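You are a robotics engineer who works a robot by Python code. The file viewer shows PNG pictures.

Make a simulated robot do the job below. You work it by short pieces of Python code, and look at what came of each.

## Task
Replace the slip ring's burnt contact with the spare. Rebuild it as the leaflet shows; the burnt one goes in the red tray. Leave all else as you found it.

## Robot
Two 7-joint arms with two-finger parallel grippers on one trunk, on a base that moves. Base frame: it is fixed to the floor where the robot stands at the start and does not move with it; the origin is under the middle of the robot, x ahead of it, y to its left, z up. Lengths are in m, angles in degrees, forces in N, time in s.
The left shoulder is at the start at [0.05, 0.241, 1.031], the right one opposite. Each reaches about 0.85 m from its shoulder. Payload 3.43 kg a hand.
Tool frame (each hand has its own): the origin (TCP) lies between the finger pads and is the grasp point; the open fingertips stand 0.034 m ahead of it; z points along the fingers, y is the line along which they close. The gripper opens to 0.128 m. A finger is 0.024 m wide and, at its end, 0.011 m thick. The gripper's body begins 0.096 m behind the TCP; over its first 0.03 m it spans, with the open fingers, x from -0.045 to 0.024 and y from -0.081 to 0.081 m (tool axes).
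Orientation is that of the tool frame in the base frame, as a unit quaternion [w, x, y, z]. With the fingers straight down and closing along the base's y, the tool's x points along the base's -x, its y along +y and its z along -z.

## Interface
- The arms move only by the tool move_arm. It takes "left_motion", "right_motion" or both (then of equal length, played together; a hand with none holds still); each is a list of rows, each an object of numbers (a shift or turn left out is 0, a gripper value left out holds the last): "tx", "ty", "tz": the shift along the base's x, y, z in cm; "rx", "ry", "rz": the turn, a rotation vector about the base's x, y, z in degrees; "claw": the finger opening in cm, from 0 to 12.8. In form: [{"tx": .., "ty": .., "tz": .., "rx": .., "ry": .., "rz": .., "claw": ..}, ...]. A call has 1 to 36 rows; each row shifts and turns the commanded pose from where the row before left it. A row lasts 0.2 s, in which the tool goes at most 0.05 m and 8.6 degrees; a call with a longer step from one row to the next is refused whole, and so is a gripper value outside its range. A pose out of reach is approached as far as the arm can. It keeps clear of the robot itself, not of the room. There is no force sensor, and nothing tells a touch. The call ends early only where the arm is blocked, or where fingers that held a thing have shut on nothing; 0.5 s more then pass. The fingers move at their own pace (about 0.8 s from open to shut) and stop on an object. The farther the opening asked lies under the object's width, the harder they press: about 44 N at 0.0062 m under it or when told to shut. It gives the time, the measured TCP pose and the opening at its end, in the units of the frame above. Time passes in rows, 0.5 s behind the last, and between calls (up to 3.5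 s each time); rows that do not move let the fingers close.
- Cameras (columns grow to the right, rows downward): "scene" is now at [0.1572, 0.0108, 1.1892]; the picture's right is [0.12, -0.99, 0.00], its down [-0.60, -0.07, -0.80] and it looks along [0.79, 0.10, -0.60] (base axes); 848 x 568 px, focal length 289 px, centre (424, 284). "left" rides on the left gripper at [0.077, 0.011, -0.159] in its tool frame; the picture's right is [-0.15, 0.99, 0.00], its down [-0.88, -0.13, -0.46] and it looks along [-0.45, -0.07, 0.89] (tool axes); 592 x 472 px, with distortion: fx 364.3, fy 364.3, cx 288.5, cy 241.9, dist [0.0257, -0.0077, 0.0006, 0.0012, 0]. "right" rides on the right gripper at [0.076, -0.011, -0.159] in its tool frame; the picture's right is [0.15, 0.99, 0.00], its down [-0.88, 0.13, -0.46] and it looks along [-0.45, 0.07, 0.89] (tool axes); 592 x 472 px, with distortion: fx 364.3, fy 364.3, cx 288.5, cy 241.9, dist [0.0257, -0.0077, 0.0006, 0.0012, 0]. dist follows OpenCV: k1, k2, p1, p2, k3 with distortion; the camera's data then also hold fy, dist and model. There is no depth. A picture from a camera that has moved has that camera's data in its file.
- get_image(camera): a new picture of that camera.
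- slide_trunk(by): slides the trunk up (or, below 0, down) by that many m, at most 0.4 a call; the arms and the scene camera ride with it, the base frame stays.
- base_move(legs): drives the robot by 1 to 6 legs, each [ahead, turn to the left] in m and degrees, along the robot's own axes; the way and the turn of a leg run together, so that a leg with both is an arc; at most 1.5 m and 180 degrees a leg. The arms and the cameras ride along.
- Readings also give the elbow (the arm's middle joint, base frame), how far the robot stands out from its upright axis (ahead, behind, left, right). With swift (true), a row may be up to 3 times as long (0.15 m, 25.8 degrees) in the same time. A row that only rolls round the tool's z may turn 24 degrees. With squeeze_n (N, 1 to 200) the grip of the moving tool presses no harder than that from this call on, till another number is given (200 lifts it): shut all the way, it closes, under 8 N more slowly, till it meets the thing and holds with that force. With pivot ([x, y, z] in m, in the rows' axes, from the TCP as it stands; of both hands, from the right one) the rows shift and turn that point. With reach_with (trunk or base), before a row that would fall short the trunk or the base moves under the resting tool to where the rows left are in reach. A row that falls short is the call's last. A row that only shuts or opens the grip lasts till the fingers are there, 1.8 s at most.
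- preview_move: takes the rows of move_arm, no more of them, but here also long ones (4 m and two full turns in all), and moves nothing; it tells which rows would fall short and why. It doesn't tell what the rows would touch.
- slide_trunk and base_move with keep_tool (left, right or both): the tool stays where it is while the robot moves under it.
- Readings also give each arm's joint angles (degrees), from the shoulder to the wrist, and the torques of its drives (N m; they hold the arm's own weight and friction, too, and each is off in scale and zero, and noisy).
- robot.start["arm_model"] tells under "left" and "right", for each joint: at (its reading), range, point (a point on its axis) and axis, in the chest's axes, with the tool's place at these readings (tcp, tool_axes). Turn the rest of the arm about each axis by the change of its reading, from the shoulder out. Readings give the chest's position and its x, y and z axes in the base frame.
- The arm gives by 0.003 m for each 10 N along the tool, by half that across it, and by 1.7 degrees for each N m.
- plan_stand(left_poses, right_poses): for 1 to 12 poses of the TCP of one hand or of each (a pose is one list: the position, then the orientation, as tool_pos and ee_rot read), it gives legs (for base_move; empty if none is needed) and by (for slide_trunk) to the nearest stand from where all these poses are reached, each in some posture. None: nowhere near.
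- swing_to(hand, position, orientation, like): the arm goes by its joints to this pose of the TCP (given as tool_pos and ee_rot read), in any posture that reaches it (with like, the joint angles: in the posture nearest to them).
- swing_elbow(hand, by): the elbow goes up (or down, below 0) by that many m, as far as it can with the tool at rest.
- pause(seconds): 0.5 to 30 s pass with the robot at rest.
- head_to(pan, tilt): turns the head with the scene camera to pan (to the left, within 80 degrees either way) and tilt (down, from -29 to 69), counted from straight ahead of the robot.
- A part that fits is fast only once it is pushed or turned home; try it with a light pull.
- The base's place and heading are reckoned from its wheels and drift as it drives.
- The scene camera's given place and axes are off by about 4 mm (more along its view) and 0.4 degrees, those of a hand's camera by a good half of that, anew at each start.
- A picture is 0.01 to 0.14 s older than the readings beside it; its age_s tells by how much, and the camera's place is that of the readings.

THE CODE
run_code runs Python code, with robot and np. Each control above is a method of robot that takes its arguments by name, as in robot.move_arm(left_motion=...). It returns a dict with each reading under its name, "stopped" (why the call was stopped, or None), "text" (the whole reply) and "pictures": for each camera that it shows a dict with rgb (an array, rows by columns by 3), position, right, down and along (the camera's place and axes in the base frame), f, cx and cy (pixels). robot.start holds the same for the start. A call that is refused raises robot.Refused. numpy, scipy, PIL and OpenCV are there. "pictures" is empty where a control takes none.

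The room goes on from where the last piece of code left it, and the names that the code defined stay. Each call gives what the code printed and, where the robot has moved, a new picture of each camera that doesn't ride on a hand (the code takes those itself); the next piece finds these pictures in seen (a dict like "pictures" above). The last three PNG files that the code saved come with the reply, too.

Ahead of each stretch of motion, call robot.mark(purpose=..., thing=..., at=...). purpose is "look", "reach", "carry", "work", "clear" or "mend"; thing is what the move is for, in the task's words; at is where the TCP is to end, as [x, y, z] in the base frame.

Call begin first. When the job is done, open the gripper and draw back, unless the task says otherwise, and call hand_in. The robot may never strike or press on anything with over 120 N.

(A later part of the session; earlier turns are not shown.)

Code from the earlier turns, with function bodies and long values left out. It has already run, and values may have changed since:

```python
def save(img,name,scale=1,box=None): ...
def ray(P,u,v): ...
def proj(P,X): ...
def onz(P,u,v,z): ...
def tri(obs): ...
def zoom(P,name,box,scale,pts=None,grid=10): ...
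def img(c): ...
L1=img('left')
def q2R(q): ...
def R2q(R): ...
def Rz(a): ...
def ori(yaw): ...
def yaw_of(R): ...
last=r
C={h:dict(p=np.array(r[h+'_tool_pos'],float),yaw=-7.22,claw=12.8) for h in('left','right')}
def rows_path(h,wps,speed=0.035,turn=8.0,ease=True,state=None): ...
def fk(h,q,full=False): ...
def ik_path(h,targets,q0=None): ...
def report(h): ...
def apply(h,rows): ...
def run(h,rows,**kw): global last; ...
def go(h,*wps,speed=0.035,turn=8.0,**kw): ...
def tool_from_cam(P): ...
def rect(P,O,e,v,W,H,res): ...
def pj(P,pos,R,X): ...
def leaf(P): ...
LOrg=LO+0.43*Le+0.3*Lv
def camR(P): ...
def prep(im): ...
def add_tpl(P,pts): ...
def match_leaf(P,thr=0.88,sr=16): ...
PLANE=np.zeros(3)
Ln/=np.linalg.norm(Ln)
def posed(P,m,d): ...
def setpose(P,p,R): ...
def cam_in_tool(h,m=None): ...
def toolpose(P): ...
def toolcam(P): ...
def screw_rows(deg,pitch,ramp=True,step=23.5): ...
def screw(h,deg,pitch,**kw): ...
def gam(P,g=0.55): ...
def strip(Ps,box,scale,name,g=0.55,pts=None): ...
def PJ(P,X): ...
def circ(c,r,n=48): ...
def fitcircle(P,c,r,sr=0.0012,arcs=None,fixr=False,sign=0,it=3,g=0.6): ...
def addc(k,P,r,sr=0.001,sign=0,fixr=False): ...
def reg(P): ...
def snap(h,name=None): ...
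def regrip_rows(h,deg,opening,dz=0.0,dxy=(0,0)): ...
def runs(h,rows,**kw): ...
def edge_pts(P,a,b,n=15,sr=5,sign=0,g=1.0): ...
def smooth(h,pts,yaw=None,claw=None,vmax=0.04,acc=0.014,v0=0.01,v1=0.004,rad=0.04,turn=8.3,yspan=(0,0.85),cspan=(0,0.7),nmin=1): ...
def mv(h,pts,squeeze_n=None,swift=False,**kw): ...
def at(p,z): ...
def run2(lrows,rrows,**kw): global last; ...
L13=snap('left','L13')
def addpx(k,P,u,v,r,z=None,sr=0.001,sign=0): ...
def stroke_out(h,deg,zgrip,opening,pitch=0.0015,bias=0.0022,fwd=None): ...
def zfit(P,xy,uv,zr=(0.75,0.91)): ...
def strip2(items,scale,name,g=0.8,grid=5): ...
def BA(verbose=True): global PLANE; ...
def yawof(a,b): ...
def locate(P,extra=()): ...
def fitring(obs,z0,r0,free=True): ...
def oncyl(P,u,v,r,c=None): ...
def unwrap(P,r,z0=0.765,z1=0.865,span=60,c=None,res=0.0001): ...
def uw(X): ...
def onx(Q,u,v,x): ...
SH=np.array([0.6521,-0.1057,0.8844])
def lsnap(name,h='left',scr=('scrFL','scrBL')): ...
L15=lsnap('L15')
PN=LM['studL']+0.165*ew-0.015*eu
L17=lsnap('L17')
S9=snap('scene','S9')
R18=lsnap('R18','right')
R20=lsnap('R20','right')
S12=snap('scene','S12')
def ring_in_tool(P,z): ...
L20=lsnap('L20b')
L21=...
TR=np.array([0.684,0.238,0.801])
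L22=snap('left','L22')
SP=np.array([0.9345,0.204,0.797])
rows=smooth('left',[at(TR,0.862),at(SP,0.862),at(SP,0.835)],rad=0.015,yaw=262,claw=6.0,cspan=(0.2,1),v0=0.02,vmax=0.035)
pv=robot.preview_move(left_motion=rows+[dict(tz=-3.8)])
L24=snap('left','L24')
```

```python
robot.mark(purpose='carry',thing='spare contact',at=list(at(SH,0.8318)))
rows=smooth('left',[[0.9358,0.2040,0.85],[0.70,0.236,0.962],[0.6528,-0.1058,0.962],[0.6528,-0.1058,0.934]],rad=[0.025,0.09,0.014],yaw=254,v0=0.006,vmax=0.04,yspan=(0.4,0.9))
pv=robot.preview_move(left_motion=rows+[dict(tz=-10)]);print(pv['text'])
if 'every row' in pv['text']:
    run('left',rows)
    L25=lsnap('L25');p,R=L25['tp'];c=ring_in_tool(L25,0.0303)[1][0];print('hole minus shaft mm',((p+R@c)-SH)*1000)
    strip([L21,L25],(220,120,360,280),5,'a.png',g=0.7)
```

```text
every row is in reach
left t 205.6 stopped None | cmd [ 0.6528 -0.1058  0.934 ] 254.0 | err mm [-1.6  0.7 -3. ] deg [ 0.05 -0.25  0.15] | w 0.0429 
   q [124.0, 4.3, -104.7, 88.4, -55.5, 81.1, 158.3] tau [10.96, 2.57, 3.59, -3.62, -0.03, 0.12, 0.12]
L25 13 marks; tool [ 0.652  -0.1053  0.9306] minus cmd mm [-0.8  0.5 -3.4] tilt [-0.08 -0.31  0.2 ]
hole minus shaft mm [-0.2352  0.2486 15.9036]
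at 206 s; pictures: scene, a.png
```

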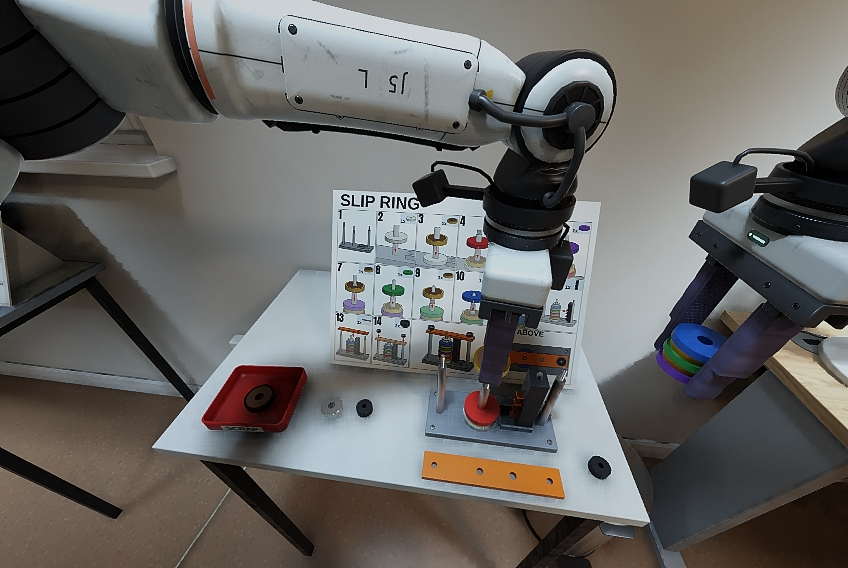

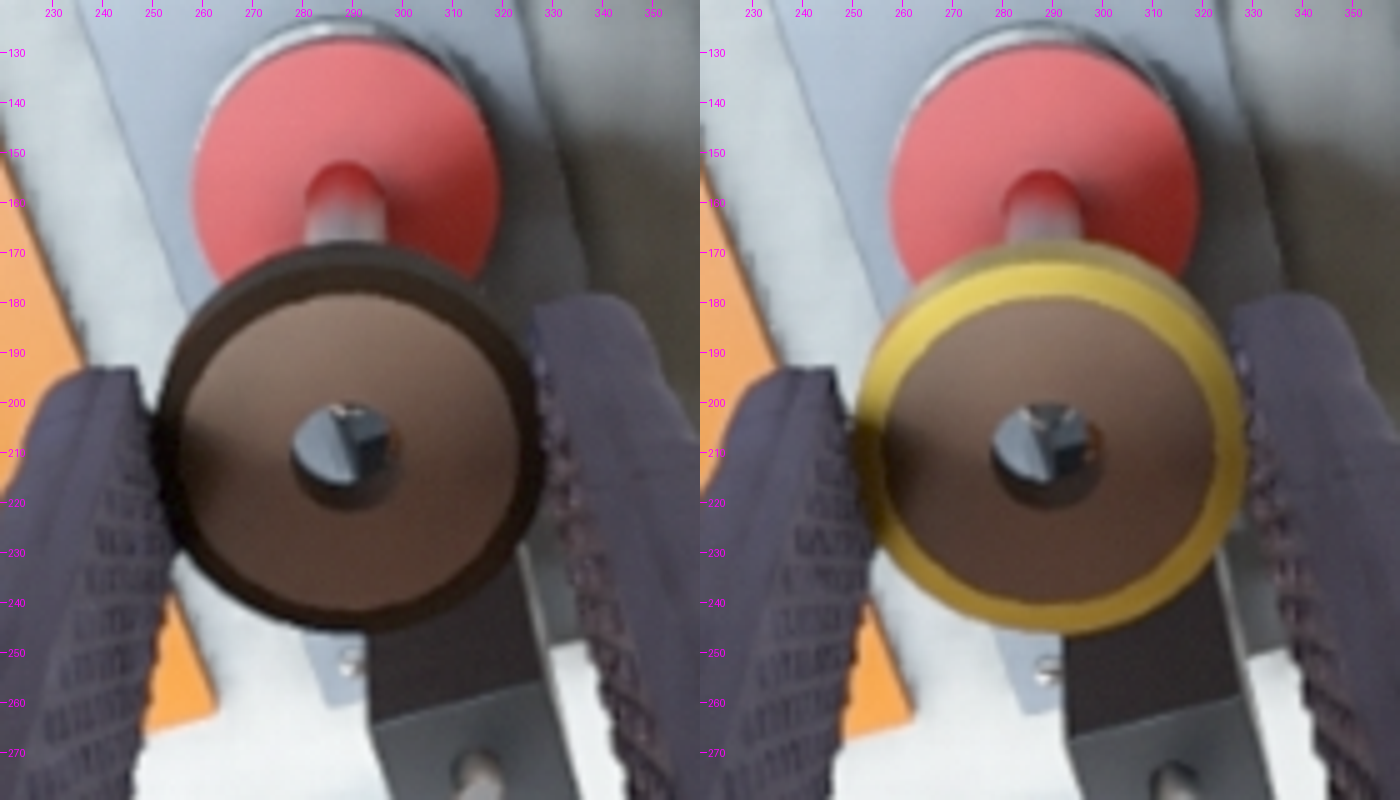

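```python
runs('left',[dict(tz=-0.6,tx=0.02,ty=-0.02),dict(tz=-1.0),dict(tz=-1.0),dict(tz=-0.7),dict(tz=-0.5),dict(tz=-0.4)])
L26=lsnap('L26');p,R=L26['tp'];c=ring_in_tool(L26,0.0303)[0][0];e=((p+R@c)-SH);print('hole minus shaft mm',e*1000)
if np.linalg.norm(e[:2])<0.0012 and p[2]-C['left']['p'][2]<-0.001:
    runs('left',[dict(tz=-0.3,tx=-e[0]*100,ty=-e[1]*100),dict(tz=-0.3),dict(tz=-0.3),dict(tz=-0.3)])
    L27=lsnap('L27');p,R=L27['tp'];c=ring_in_tool(L27,0.0303)[0][0];e=((p+R@c)-SH);print('hole minus shaft mm',e*1000,c)
    strip([L26,L27],(220,120,360,280),5,'a.png',g=0.7)
```

```text
left t 207.1 stopped None | cmd [ 0.653 -0.106  0.892] 254.0 | err mm [-2.1  0.3 -3.2] deg [ 0.05 -0.25  0.15] | w 0.0429 
   q [121.1, 3.9, -107.5, 91.6, -58.6, 76.1, 160.4] tau [11.03, 2.25, 3.85, -3.72, -0.04, 0.12, 0.06]
L26 9 marks; tool [ 0.6504 -0.1053  0.8895] minus cmd mm [-2.6  0.7 -2.5] tilt [ 0.05 -0.29  0.28]
hole minus shaft mm [ -1.8471   0.3547 -25.1595]
at 207 s; pictures: scene
```

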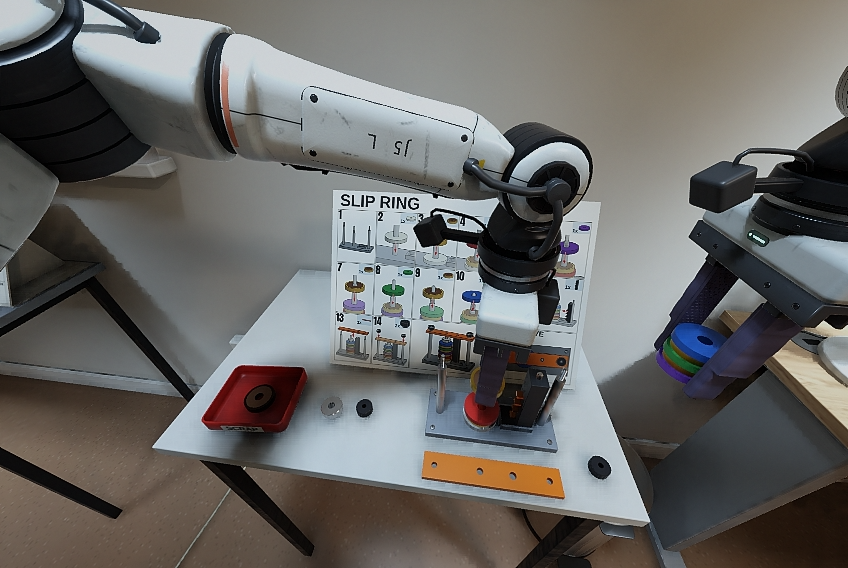

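```python
runs('left',[dict(tz=-0.15,tx=0.16,ty=-0.03),dict(tz=-0.2),dict(tz=-0.25),dict(tz=-0.3),dict(tz=-0.3)])
L27=lsnap('L27');p,R=L27['tp'];c=ring_in_tool(L27,0.0303)[0][0];e=((p+R@c)-SH);print('hole minus shaft mm',e*1000,c)
strip([L26,L27],(220,120,360,280),5,'a.png',g=0.7)
```

```text
left t 208.4 stopped None | cmd [ 0.6546 -0.1063  0.88  ] 254.0 | err mm [-1.6  0.6 -2.7] deg [ 0.14 -0.18  0.31] | w 0.0429 
   q [119.9, 3.7, -108.5, 91.8, -59.7, 74.9, 160.6] tau [11.27, 1.94, 3.87, -3.53, -0.07, 0.09, 0.09]
L27 10 marks; tool [ 0.6524 -0.1057  0.8765] minus cmd mm [-2.2  0.6 -3.5] tilt [-0.03 -0.3   0.24]
hole minus shaft mm [  0.1856  -0.0342 -38.1713] [-0.0001 -0.0003  0.0303]
at 208 s; pictures: scene, a.png
```

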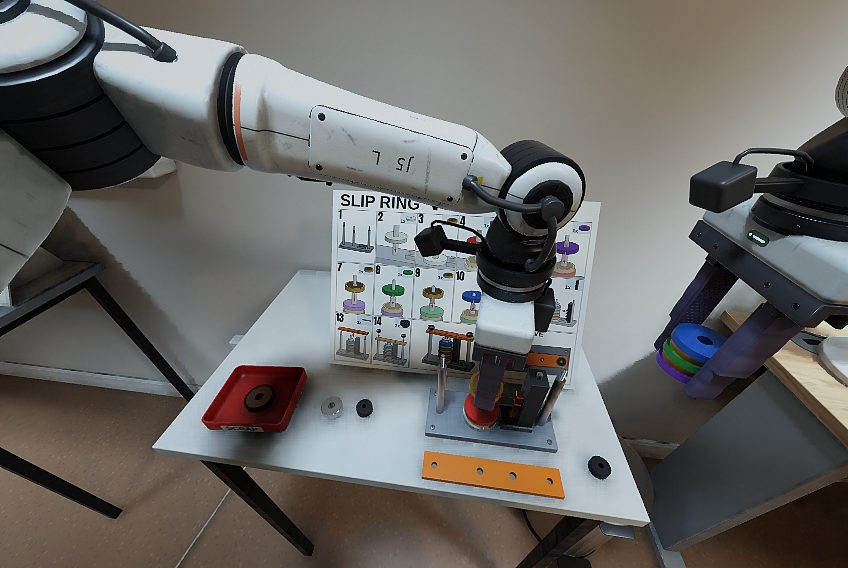

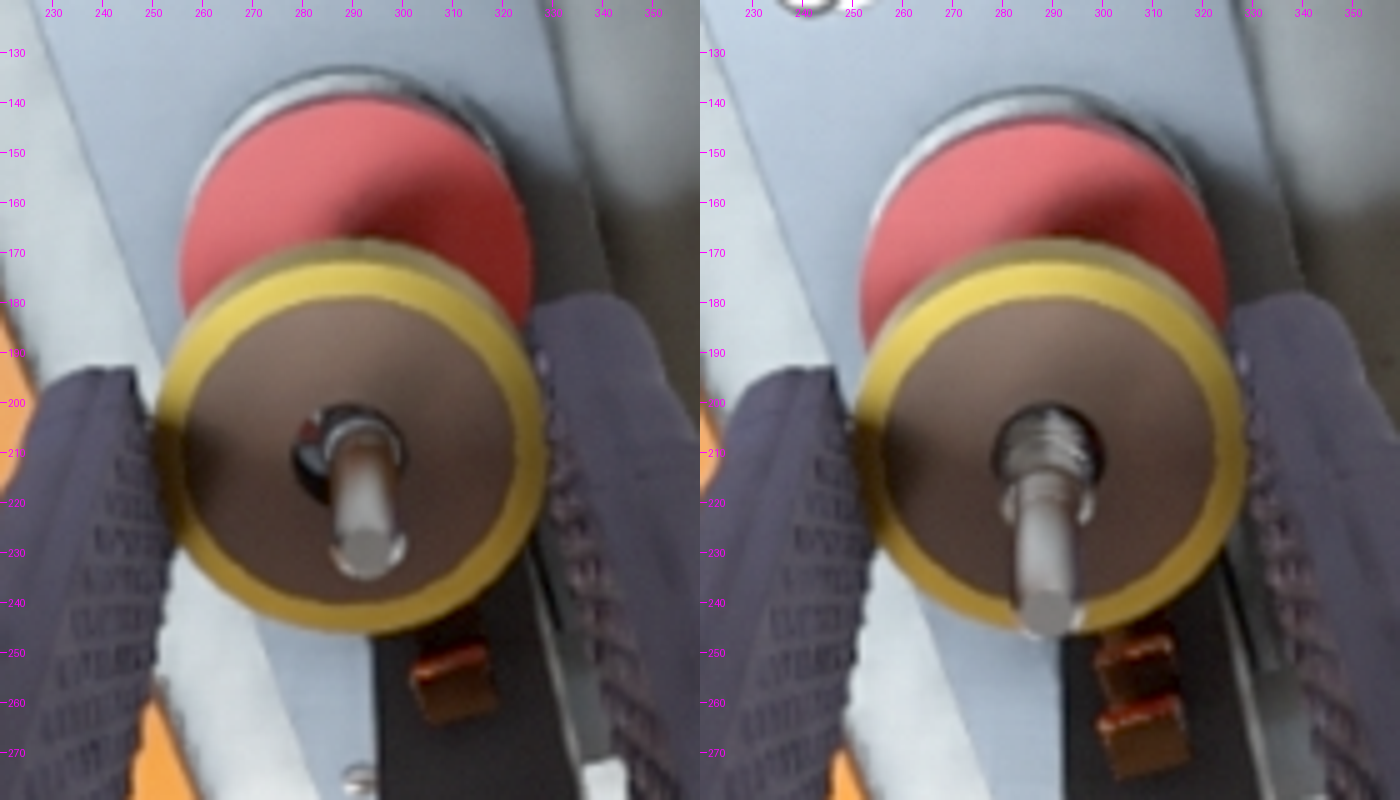

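```python
runs('left',[dict(tz=-0.4),dict(tz=-0.7),dict(tz=-0.9),dict(tz=-0.9,tx=-0.03),dict(tz=-0.8),dict(tz=-0.5),dict(tz=-0.3),dict(tz=-0.2)])
L28=lsnap('L28');p,R=L28['tp'];c=ring_in_tool(L28,0.0303)[0][0];print('ring top',p+R@c,c)
strip([L20,L28],(220,140,360,320),5,'a.png',g=0.7)
```

```text
left t 210.3 stopped None | cmd [ 0.6543 -0.1063  0.833 ] 254.0 | err mm [-2.5  1.1 -0.9] deg [-0.02 -0.16  0.15] | w 0.0429 
   q [116.3, 2.8, -111.9, 93.5, -63.3, 69.9, 162.2] tau [9.93, 2.01, 1.82, -2.94, -0.42, 0.19, 0.08]
L28 7 marks; tool [ 0.6517 -0.1054  0.8327] minus cmd mm [-2.6  0.9 -0.3] tilt [-0.04 -0.13  0.2 ]
ring top [ 0.6515 -0.1054  0.8024] [-0.0001 -0.0003  0.0303]
at 210 s; pictures: scene, a.png
```

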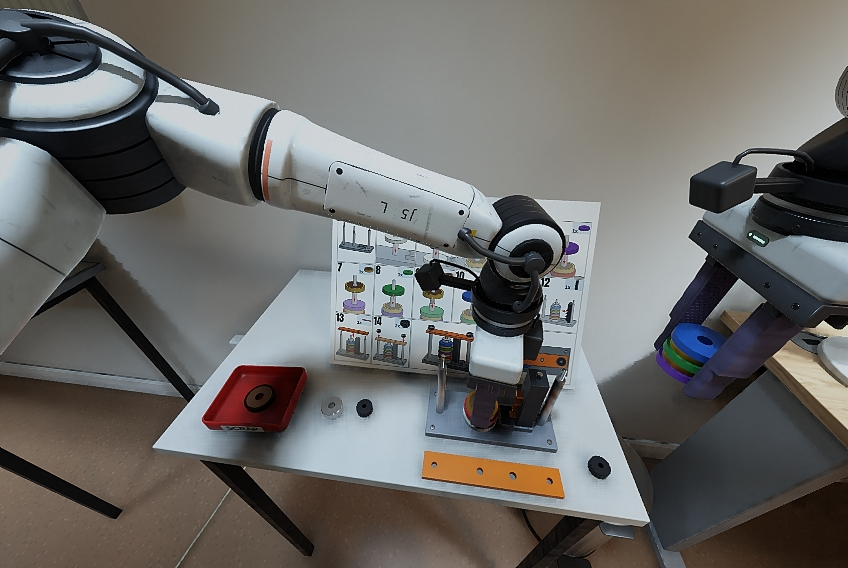

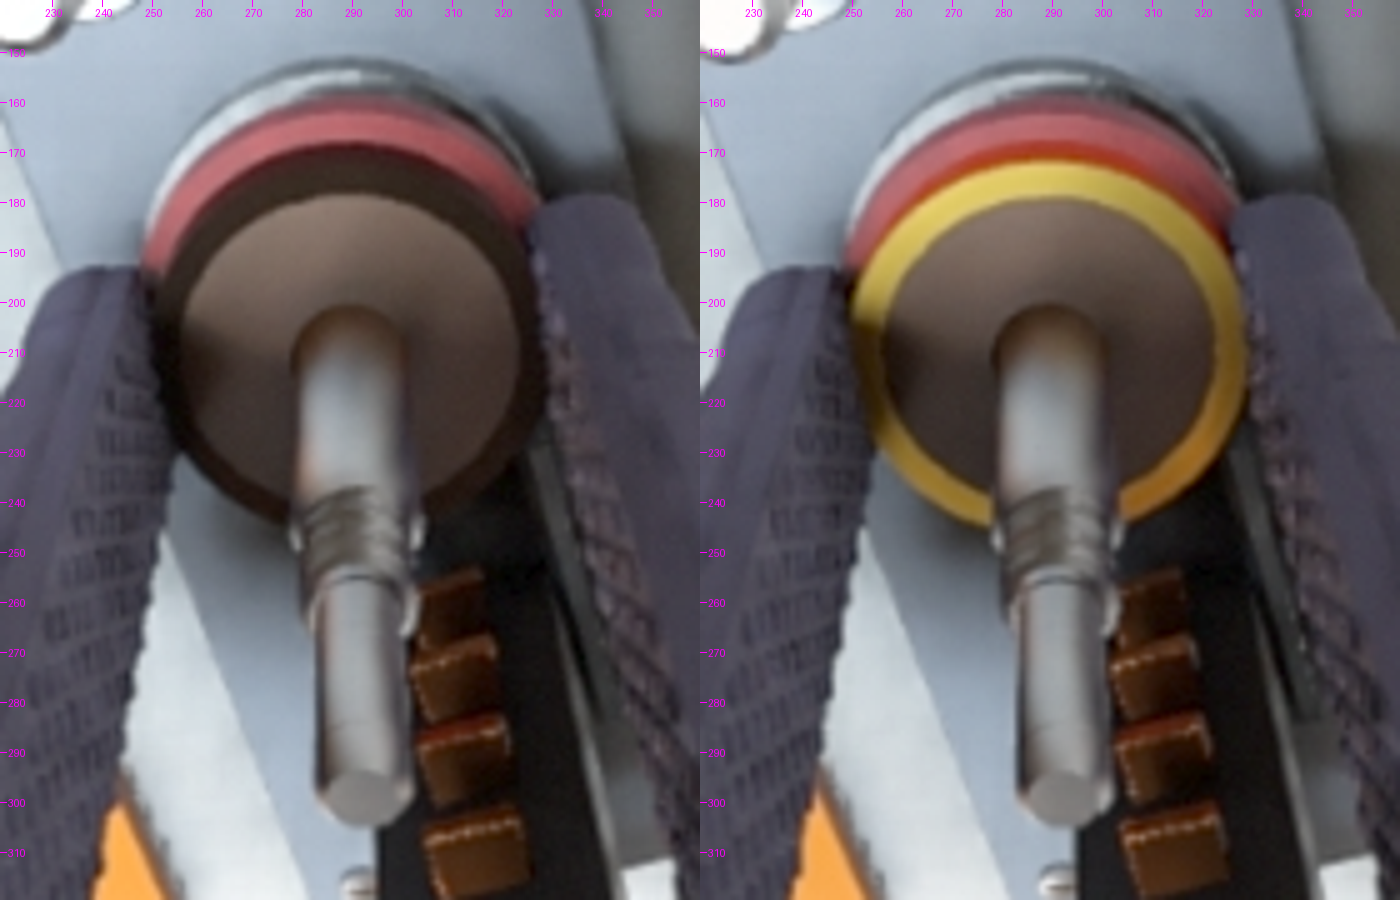

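```python
robot.mark(purpose='clear',thing='spare contact',at=list(at(PN,0.835)))
runs('left',[dict(claw=5.2,tz=0.1),dict(tz=0.0)])
lr=smooth('left',[at(SH,0.962),at(PN+[0.001,0,0],0.962),at(PN+[0.001,0,0],0.838)],rad=[0.02,0.06],claw=4.4,cspan=(0.5,1),v0=0.008)
rr=[{'tz':0.0}]*7+smooth('right',[[0.6527,-0.1066,0.953],[0.6527,-0.1066,0.925]],rad=0.014,v0=0.006,acc=0.006,vmax=0.028,v1=0.004)
pv=robot.preview_move(left_motion=lr+[dict(tz=-4)]);print(pv['text'],len(lr),len(rr),last['left_gripper_width'])
if 'every row' in pv['text'] and last['left_gripper_width']>0.048:
    robot.mark(purpose='carry',thing='discs above the burnt contact',at=list(at(SH,0.833)))
    run2(lr,rr)
    R22=lsnap('R22','right');p,R=R22['tp'];p0,R0_=R18['tp']
    PC=R0_.T@(at(SH,0.8015)-p0)
    print('pack bottom minus shaft',((p+R@PC)-SH)*1000)
    strip([R20,R22],(210,110,370,310),4.5,'a.png',g=0.8)
    L29=lsnap('L29');save(L29['rgb'],'l.png',1.5)
```

```text
left t 211.2 stopped None | cmd [ 0.6543 -0.1063  0.834 ] 254.0 | err mm [-1.6  1.4 -3.4] deg [-0.16  0.02  0.22] | w 0.0522 
   q [116.1, 2.7, -112.0, 93.4, -63.4, 69.8, 162.2] tau [11.78, 2.47, 3.93, -3.05, -0.07, 0.13, 0.12]
every row is in reach 16 22 0.0522
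left t 215.9 stopped None | cmd [0.6678 0.1197 0.838 ] 254.0 | err mm [-1.9  0.2 -2.7] deg [-0.11 -0.23  0.22] | w 0.0449 
   q [119.9, 45.2, -116.6, 120.5, -74.2, 76.1, 149.9] tau [9.1, -1.56, 3.94, -2.44, -0.02, 0.17, 0.11]
right t 215.9 stopped None | cmd [ 0.6527 -0.1066  0.925 ] -97.6 | err mm [-0.2  1.6  0. ] deg [-0.16  0.01 -0.15] | w 0.0493 
   q [121.3, 19.8, -102.3, 100.7, -61.2, 84.4, -13.5] tau [11.74, 0.85, 5.43, -2.06, 0.05, 0.03, -0.15]
R22 12 marks; tool [ 0.6523 -0.1051  0.9252] minus cmd mm [-0.4  1.5  0.2] tilt [-0.    0.07  0.02]
pack bottom minus shaft [0.5049 0.5367 9.2581]
L29 5 marks; tool [0.6664 0.1208 0.8361] minus cmd mm [-1.4  1.1 -1.9] tilt [-0.   -0.21  0.07]
at 216 s; pictures: scene, a.png, l.png
```

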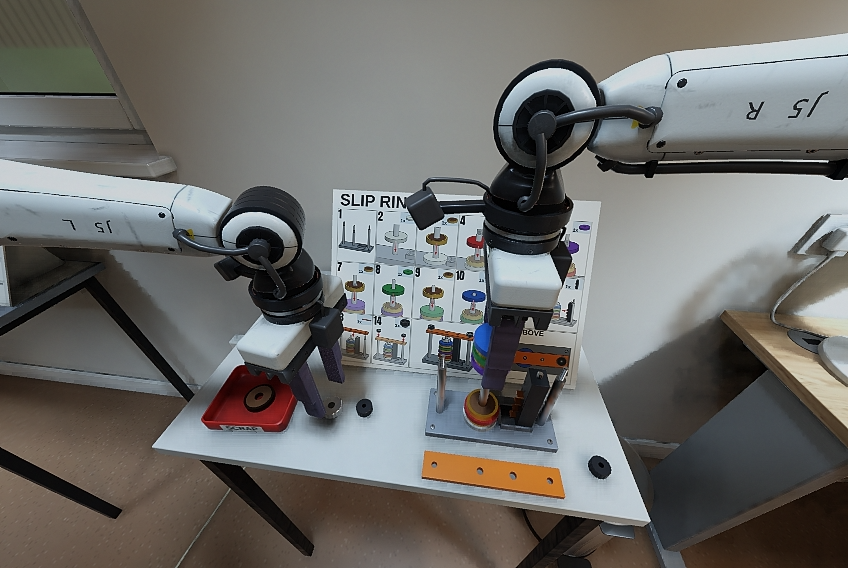

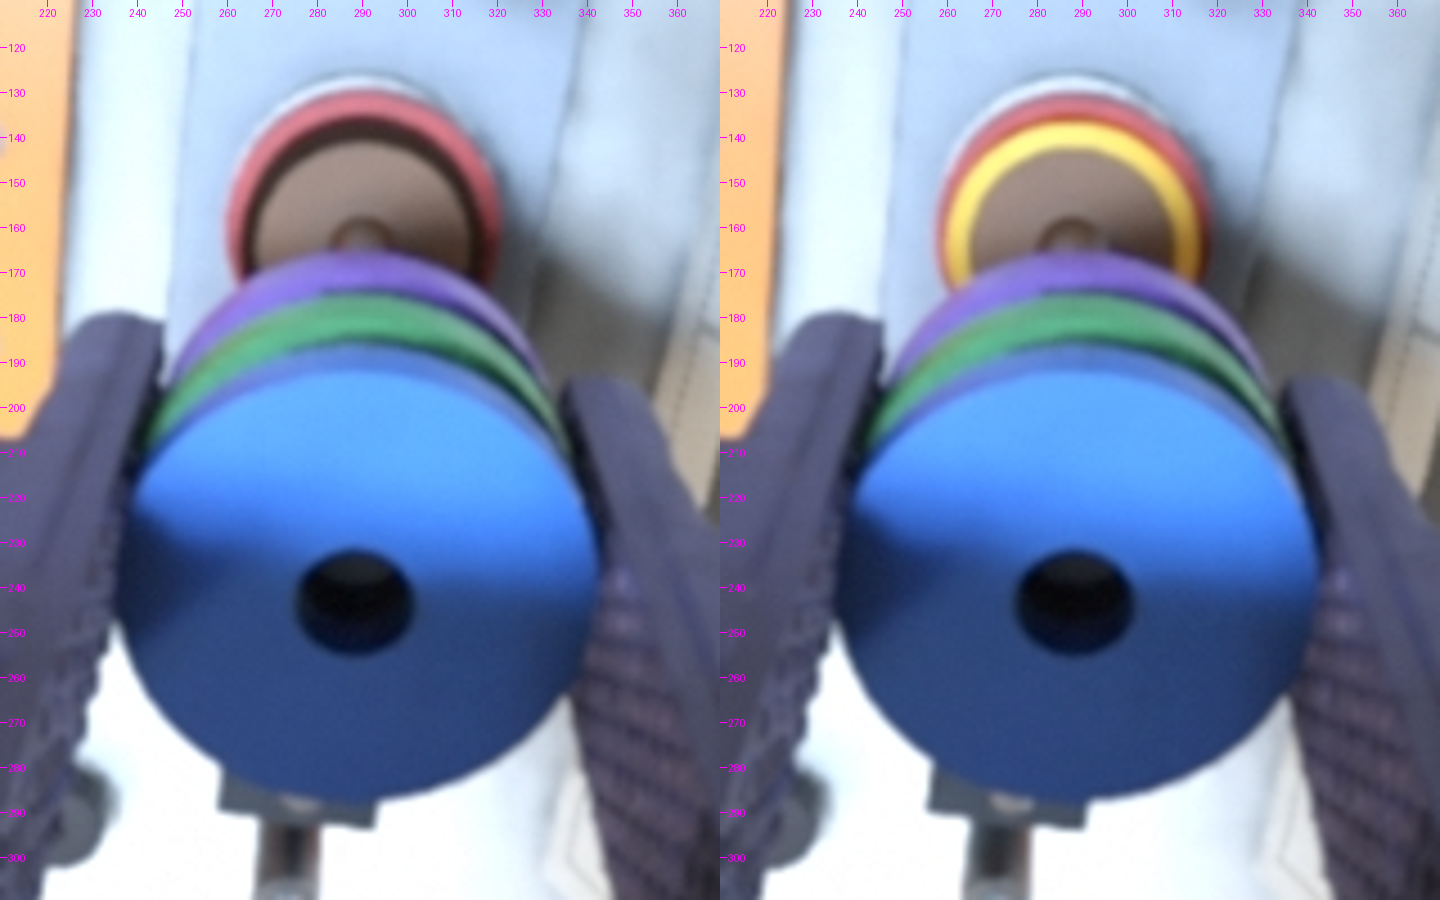

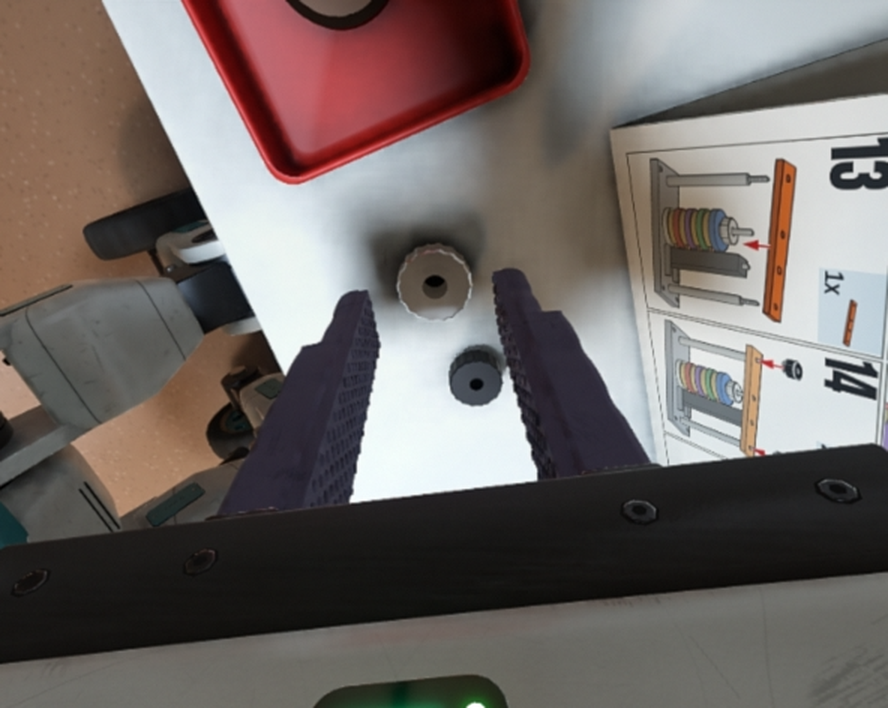

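```python
def descend(h,dz,e,step):
    n=max(2,int(np.ceil(dz/step)));rows=[dict(tz=-dz*100/n) for _ in range(n)]
    rows[0].update(tx=-e[0]*100,ty=-e[1]*100);return runs(h,rows)
e=(p+R@PC)-SH;Rp=[]
for dz,step in((0.030,0.008),(0.018,0.005),(0.012,0.003)):
    descend('right',dz,e*0.8,step)
    P_=lsnap('Rp%d'%len(Rp),'right');Rp.append(P_);p,R=P_['tp'];e=(p+R@PC)-SH;print('off',e*1000)
    if p[2]-C['right']['p'][2]>0.002 or last['stopped']:print('caught');break
strip(Rp,(220,130,360,310),3.8,'a.png',g=0.8)
```

```text
right t 217.1 stopped None | cmd [ 0.6523 -0.107   0.895 ] -97.6 | err mm [-2.4  1.5  1. ] deg [-0.16  0.01  0.02] | w 0.0493 
   q [118.8, 20.1, -104.1, 103.3, -64.4, 81.2, -11.9] tau [11.89, 1.76, 5.59, -1.22, -0.01, -0.04, -0.11]
Rp0 9 marks; tool [ 0.6504 -0.106   0.8952] minus cmd mm [-1.9  1.   0.2] tilt [-0.02  0.04  0.11]
off [ -1.422  -0.362 -20.73 ]
right t 218.3 stopped None | cmd [ 0.6534 -0.1067  0.877 ] -97.6 | err mm [-0.6  0.8  0.9] deg [-0.24  0.1   0.02] | w 0.0493 
   q [117.0, 19.7, -105.3, 103.7, -66.3, 79.4, -11.3] tau [11.92, 0.65, 5.52, -0.9, 0.0, -0.01, -0.1]
Rp1 10 marks; tool [ 0.6525 -0.1052  0.8773] minus cmd mm [-0.9  1.5  0.3] tilt [-0.05  0.01  0.05]
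off [  0.738    0.4094 -38.6248]
right t 219.5 stopped None | cmd [ 0.6528 -0.1071  0.865 ] -97.6 | err mm [-1.8  0.5 -0.1] deg [-0.16  0.01 -0.15] | w 0.0493 
   q [115.9, 19.8, -106.1, 104.7, -67.7, 78.2, -10.7] tau [11.51, 1.1, 5.36, -1.07, -0.02, -0.1, -0.09]
Rp2 9 marks; tool [ 0.6511 -0.1058  0.8655] minus cmd mm [-1.8  1.3  0.5] tilt [-0.01  0.02  0.02]
off [ -0.7332  -0.1501 -50.4037]
at 219 s; pictures: scene, a.png
```

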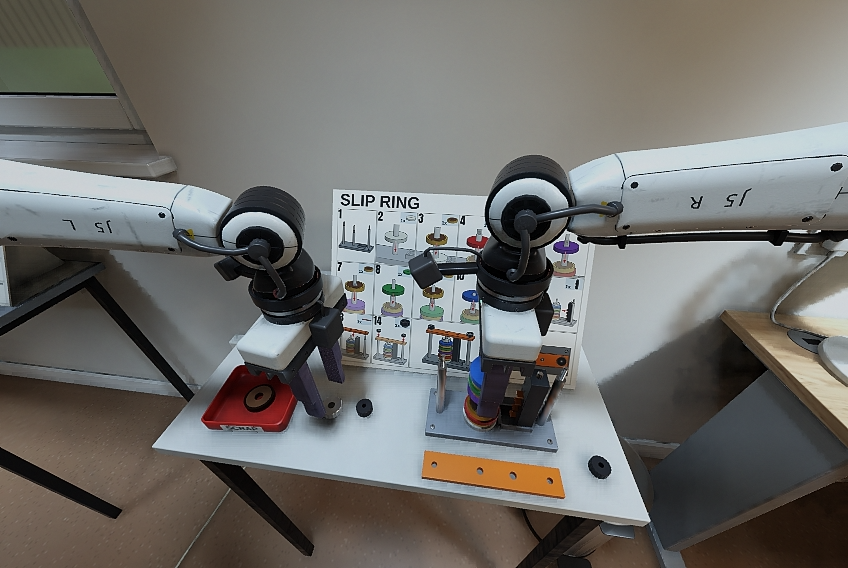

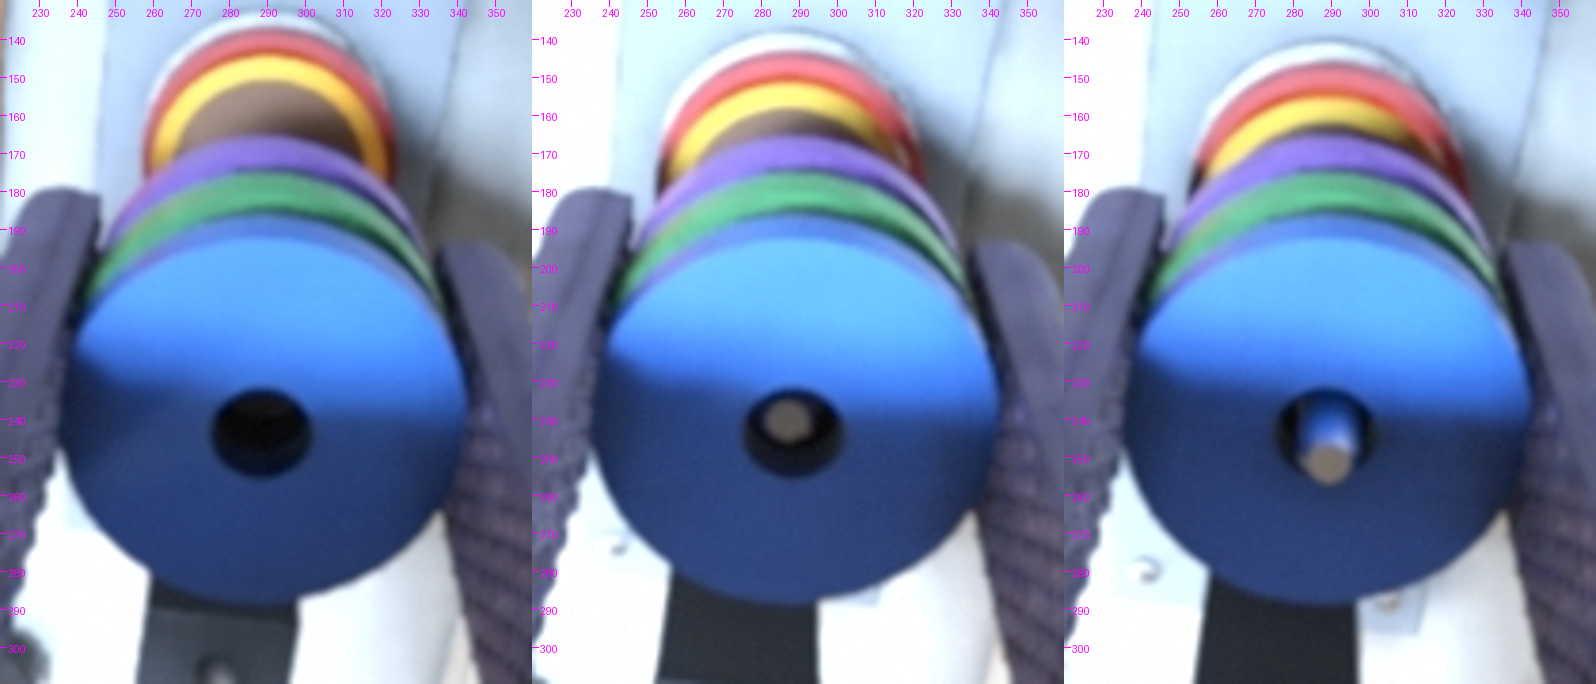

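```python
for dz,step,k in((0.011,0.004,0.4),(0.011,0.004,0.3),(0.0118,0.003,0.3)):
    descend('right',dz,e*k,step)
    P_=lsnap('Rp%d'%len(Rp),'right');Rp.append(P_);p,R=P_['tp'];e=(p+R@PC)-SH;print('off',e*1000)
    if p[2]-C['right']['p'][2]>0.0025 or last['stopped']:print('caught');break
strip([R18,Rp[-1]],(220,130,360,310),5,'a.png',g=0.8)
```

```text
right t 220.4 stopped None | cmd [ 0.6531 -0.107   0.854 ] -97.6 | err mm [-1.5 -0.4  0.3] deg [-0.15  0.17  0.02] | w 0.0493 
   q [114.9, 19.7, -106.9, 105.0, -68.9, 77.1, -10.3] tau [11.99, 0.7, 5.49, -1.07, -0.01, 0.04, -0.1]
Rp3 8 marks; tool [ 0.6518 -0.1059  0.8539] minus cmd mm [-1.3  1.1 -0.1] tilt [0.01 0.08 0.04]
off [ -0.0034  -0.2809 -62.0483]
right t 221.4 stopped None | cmd [ 0.6531 -0.1069  0.843 ] -97.6 | err mm [-1.1  0.3 -1.3] deg [-0.16  0.01  0.02] | w 0.0493 
   q [114.5, 19.3, -108.5, 105.5, -69.7, 75.2, -10.0] tau [11.79, 1.56, 5.34, -0.75, 0.01, 0.0, -0.06]
Rp4 8 marks; tool [ 0.6517 -0.1059  0.8425] minus cmd mm [-1.4  1.  -0.5] tilt [0.   0.13 0.1 ]
off [ -0.1081  -0.289  -73.4092]
right t 222.5 stopped None | cmd [ 0.6532 -0.1068  0.8312] -97.6 | err mm [-2.   0.9  3.1] deg [-0.16  0.01  0.02] | w 0.0493 
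   q [113.5, 19.1, -109.2, 105.8, -70.9, 74.2, -9.5] tau [10.1, 0.79, 4.16, -0.37, 0.07, -0.25, -0.13]
Rp5 7 marks; tool [ 0.6511 -0.1053  0.8332] minus cmd mm [-2.1  1.5  2. ] tilt [-0.05 -0.   -0.04]
off [ -0.7228   0.2815 -82.7124]
at 223 s; pictures: scene, a.png
```

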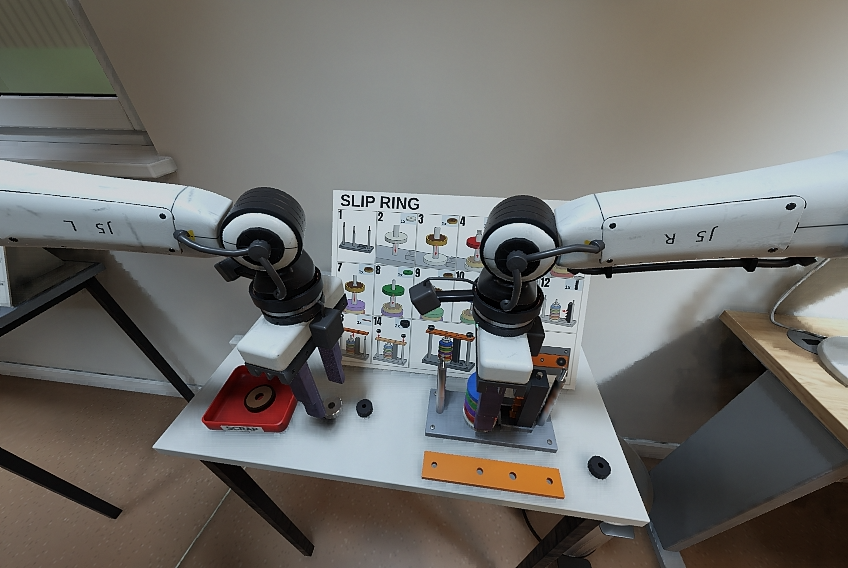

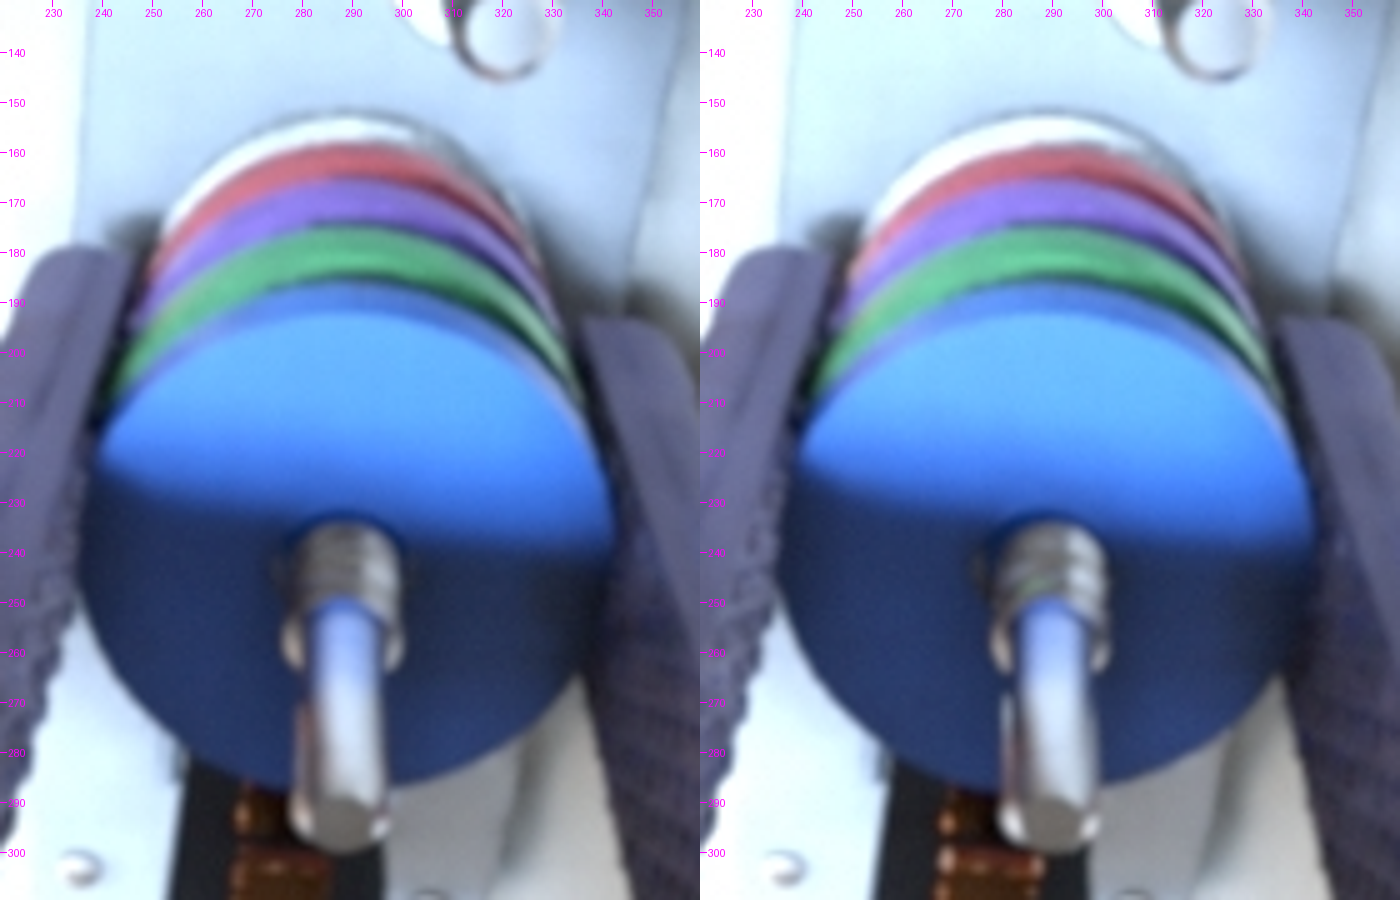

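```python
cn=fitcircle(L29,at(PN,0.7735),0.0051,sr=0.002);cn2=fitcircle(L29,cn[0],0.0153,sr=0.0012);print(cn,cn2)
robot.mark(purpose='clear',thing='discs above the burnt contact',at=[0.62,-0.345,0.96])
runs('right',[dict(tz=0.15),dict(claw=6.2)])
WR=np.array([0.62,-0.345,0.96])
rr=smooth('right',[at(C['right']['p'],0.96),WR],rad=0.025,claw=4.0,cspan=(0.6,1),v0=0.008,v1=0.01)
tgt=C['left']['p']+at(cn[0],0.797)-L29['tp'][0]
lr=[{'tz':0.0}]*6+smooth('left',[tgt],vmax=0.015)
robot.mark(purpose='reach',thing='clamp nut',at=list(at(cn[0],0.797)))
run2(lr,rr)
runs('left',[dict(claw=0)],squeeze_n=35)
L30=lsnap('L30')
def hole_in_tool(P,z,r): return fitcircle(toolcam(P),[0,0,z],r,sr=0.0016)
print(hole_in_tool(L15,0.0232,0.005),hole_in_tool(L30,0.0235,0.005))
S14=snap('scene','S14');locate(S14);strip([S9,S14],(450,355,520,440),10,'b.png',g=0.7);strip([L15,L30],(230,150,350,270),6,'a.png',g=0.7)
```

```text
(array([0.6667, 0.1207, 0.7735]), np.float64(0.00507459528237378), 0.06238646366584049) (array([0.6672, 0.1215, 0.7735]), np.float64(0.01550768977617004), 0.16029328665547496)
right t 223.2 stopped None | cmd [ 0.6532 -0.1068  0.8327] -97.6 | err mm [-2.8  1.2  0.5] deg [-0.16  0.01  0.02] | w 0.0623 
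   q [113.5, 19.1, -109.3, 105.8, -71.0, 74.2, -9.4] tau [11.42, 0.18, 5.2, -0.61, -0.02, 0.04, -0.11]
left t 226.3 stopped None | cmd [0.668  0.1196 0.7989] 254.0 | err mm [-2.6  2.6 -2.9] deg [-0.11 -0.23  0.22] | w 0.0449 
   q [116.4, 44.6, -120.5, 121.3, -79.6, 71.1, 151.5] tau [9.3, -2.33, 4.04, -1.98, 0.01, 0.2, 0.08]
right t 226.3 stopped None | cmd [ 0.62  -0.345  0.96 ] -97.6 | err mm [ 0.3  1.2 -0.6] deg [-0.1  -0.24  0.18] | w 0.04 
   q [127.8, 59.3, -104.9, 110.2, -66.1, 100.1, -39.2] tau [9.32, -4.82, 5.03, -0.92, -0.05, 0.13, -0.04]
left t 227.2 stopped None | cmd [0.668  0.1196 0.7989] 254.0 | err mm [-2.6  2.6 -3. ] deg [-0.11 -0.23  0.22] | w 0.03 
   q [116.3, 44.6, -120.5, 121.3, -79.6, 71.1, 151.4] tau [9.58, -1.93, 3.94, -1.95, 0.0, 0.14, 0.08]
L30 3 marks; tool [0.6655 0.1228 0.797 ] minus cmd mm [-2.6  3.2 -2. ] tilt [ 0.03 -0.19  0.21]
(array([ 0.0001, -0.0002,  0.0232]), np.float64(0.005178075127485808), 0.04351144779975169) (array([-0.0021, -0.0002,  0.0235]), np.float64(0.005099165212259098), 0.06481824421428047)
at 227 s; pictures: scene, b.png, a.png
```

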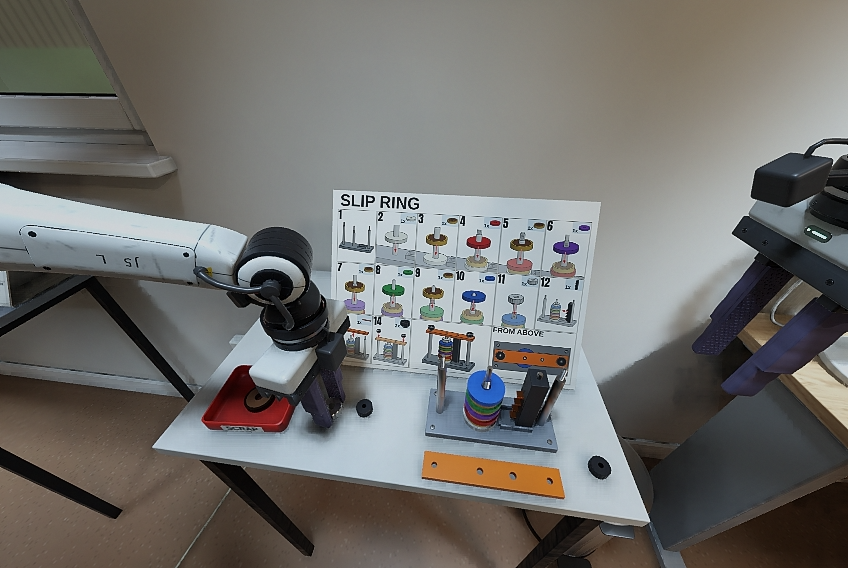

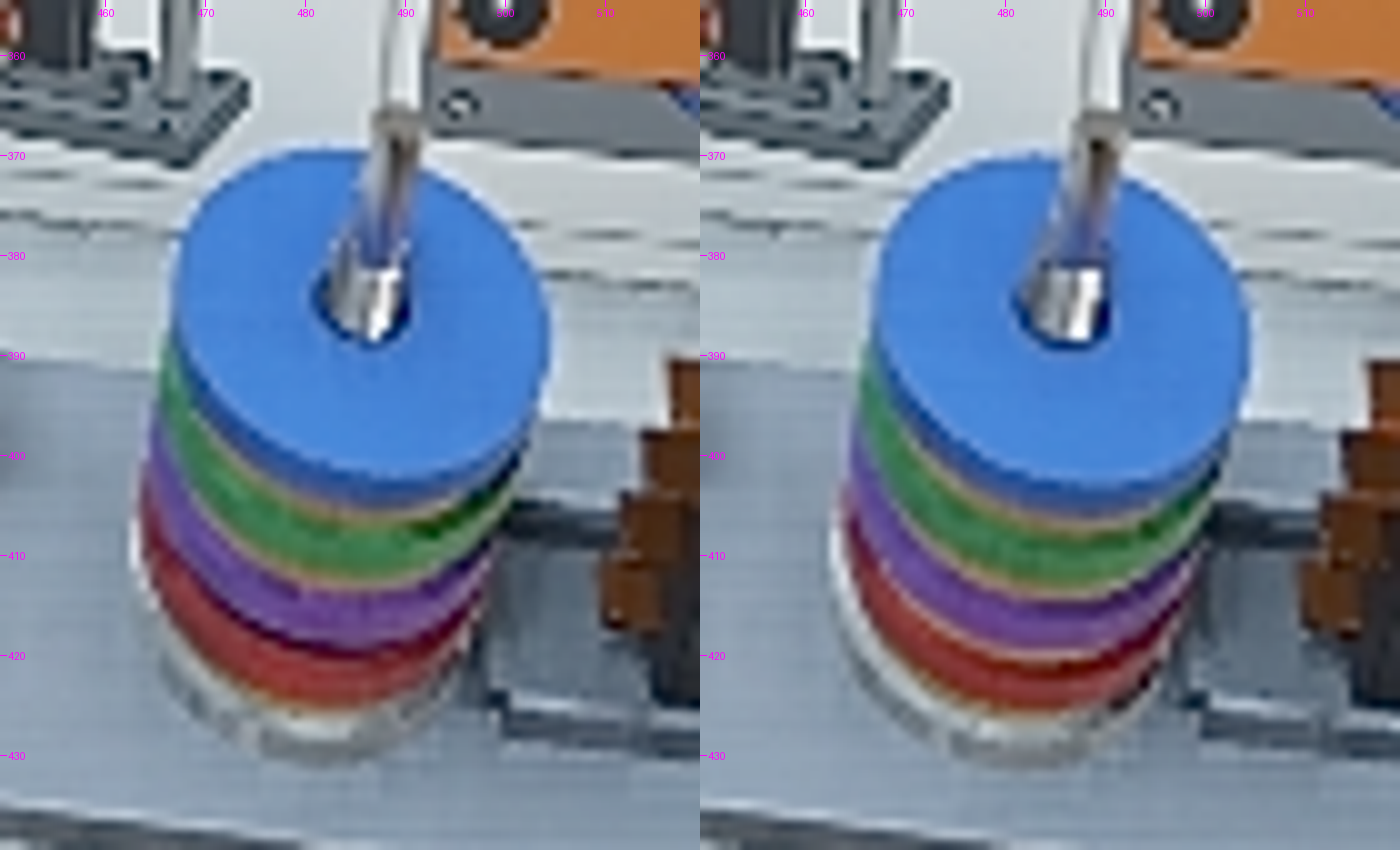

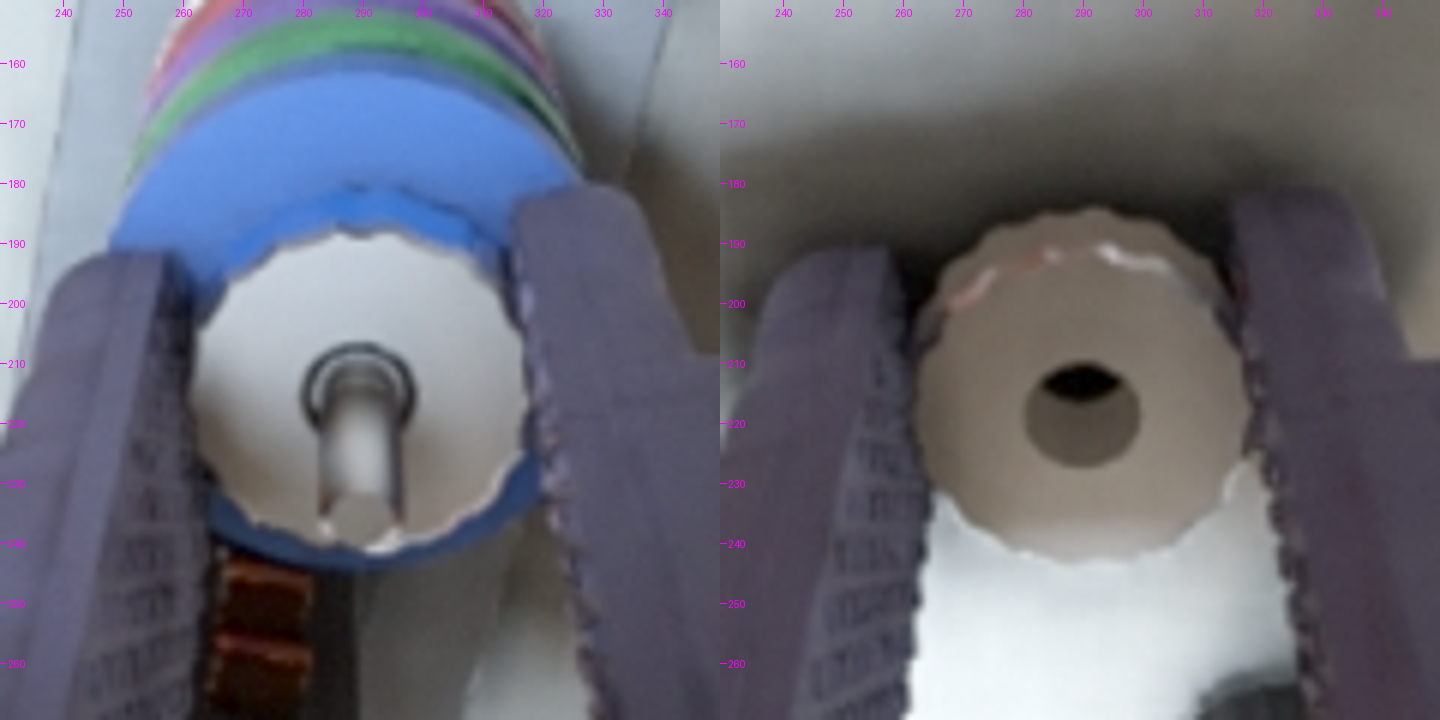

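```python
NC=np.array([-0.0021,-0.0001,0.0395])
off=ori(254).apply(NC);tgt=at(SH,0.8925)-off+np.array([0.0018,-0.0008,0.003])
robot.mark(purpose='carry',thing='clamp nut',at=list(at(SH,0.889)))
mv('left',[at(C['left']['p'],0.965),at(tgt,0.965),tgt],rad=[0.06,0.014],v0=0.006)
L31=lsnap('L31');p,R=L31['tp'];print(hole_in_tool(L31,0.0235,0.005));e=p+R@NC-SH;print(e*1000)
strip([L17,L31],(220,120,360,280),5,'a.png',g=0.7)
```

```text
15 rows
left t 230.6 stopped None | cmd [ 0.6546 -0.1045  0.935 ] 254.0 | err mm [-1.9  0.  -3.1] deg [-0.11 -0.23  0.22] | w 0.03 
   q [124.6, 4.4, -105.1, 88.3, -54.9, 81.0, 157.7] tau [10.67, 2.14, 3.7, -3.75, -0.03, 0.11, 0.12]
L31 13 marks; tool [ 0.6532 -0.1039  0.9318] minus cmd mm [-1.4  0.6 -3.2] tilt [ 0.04 -0.18  0.22]
(array([-0.0013, -0.001 ,  0.0235]), np.float64(0.004203413225216379), 0.13810068107342277)
[ 0.5678 -0.1621  7.8701]
at 231 s; pictures: scene, a.png
```

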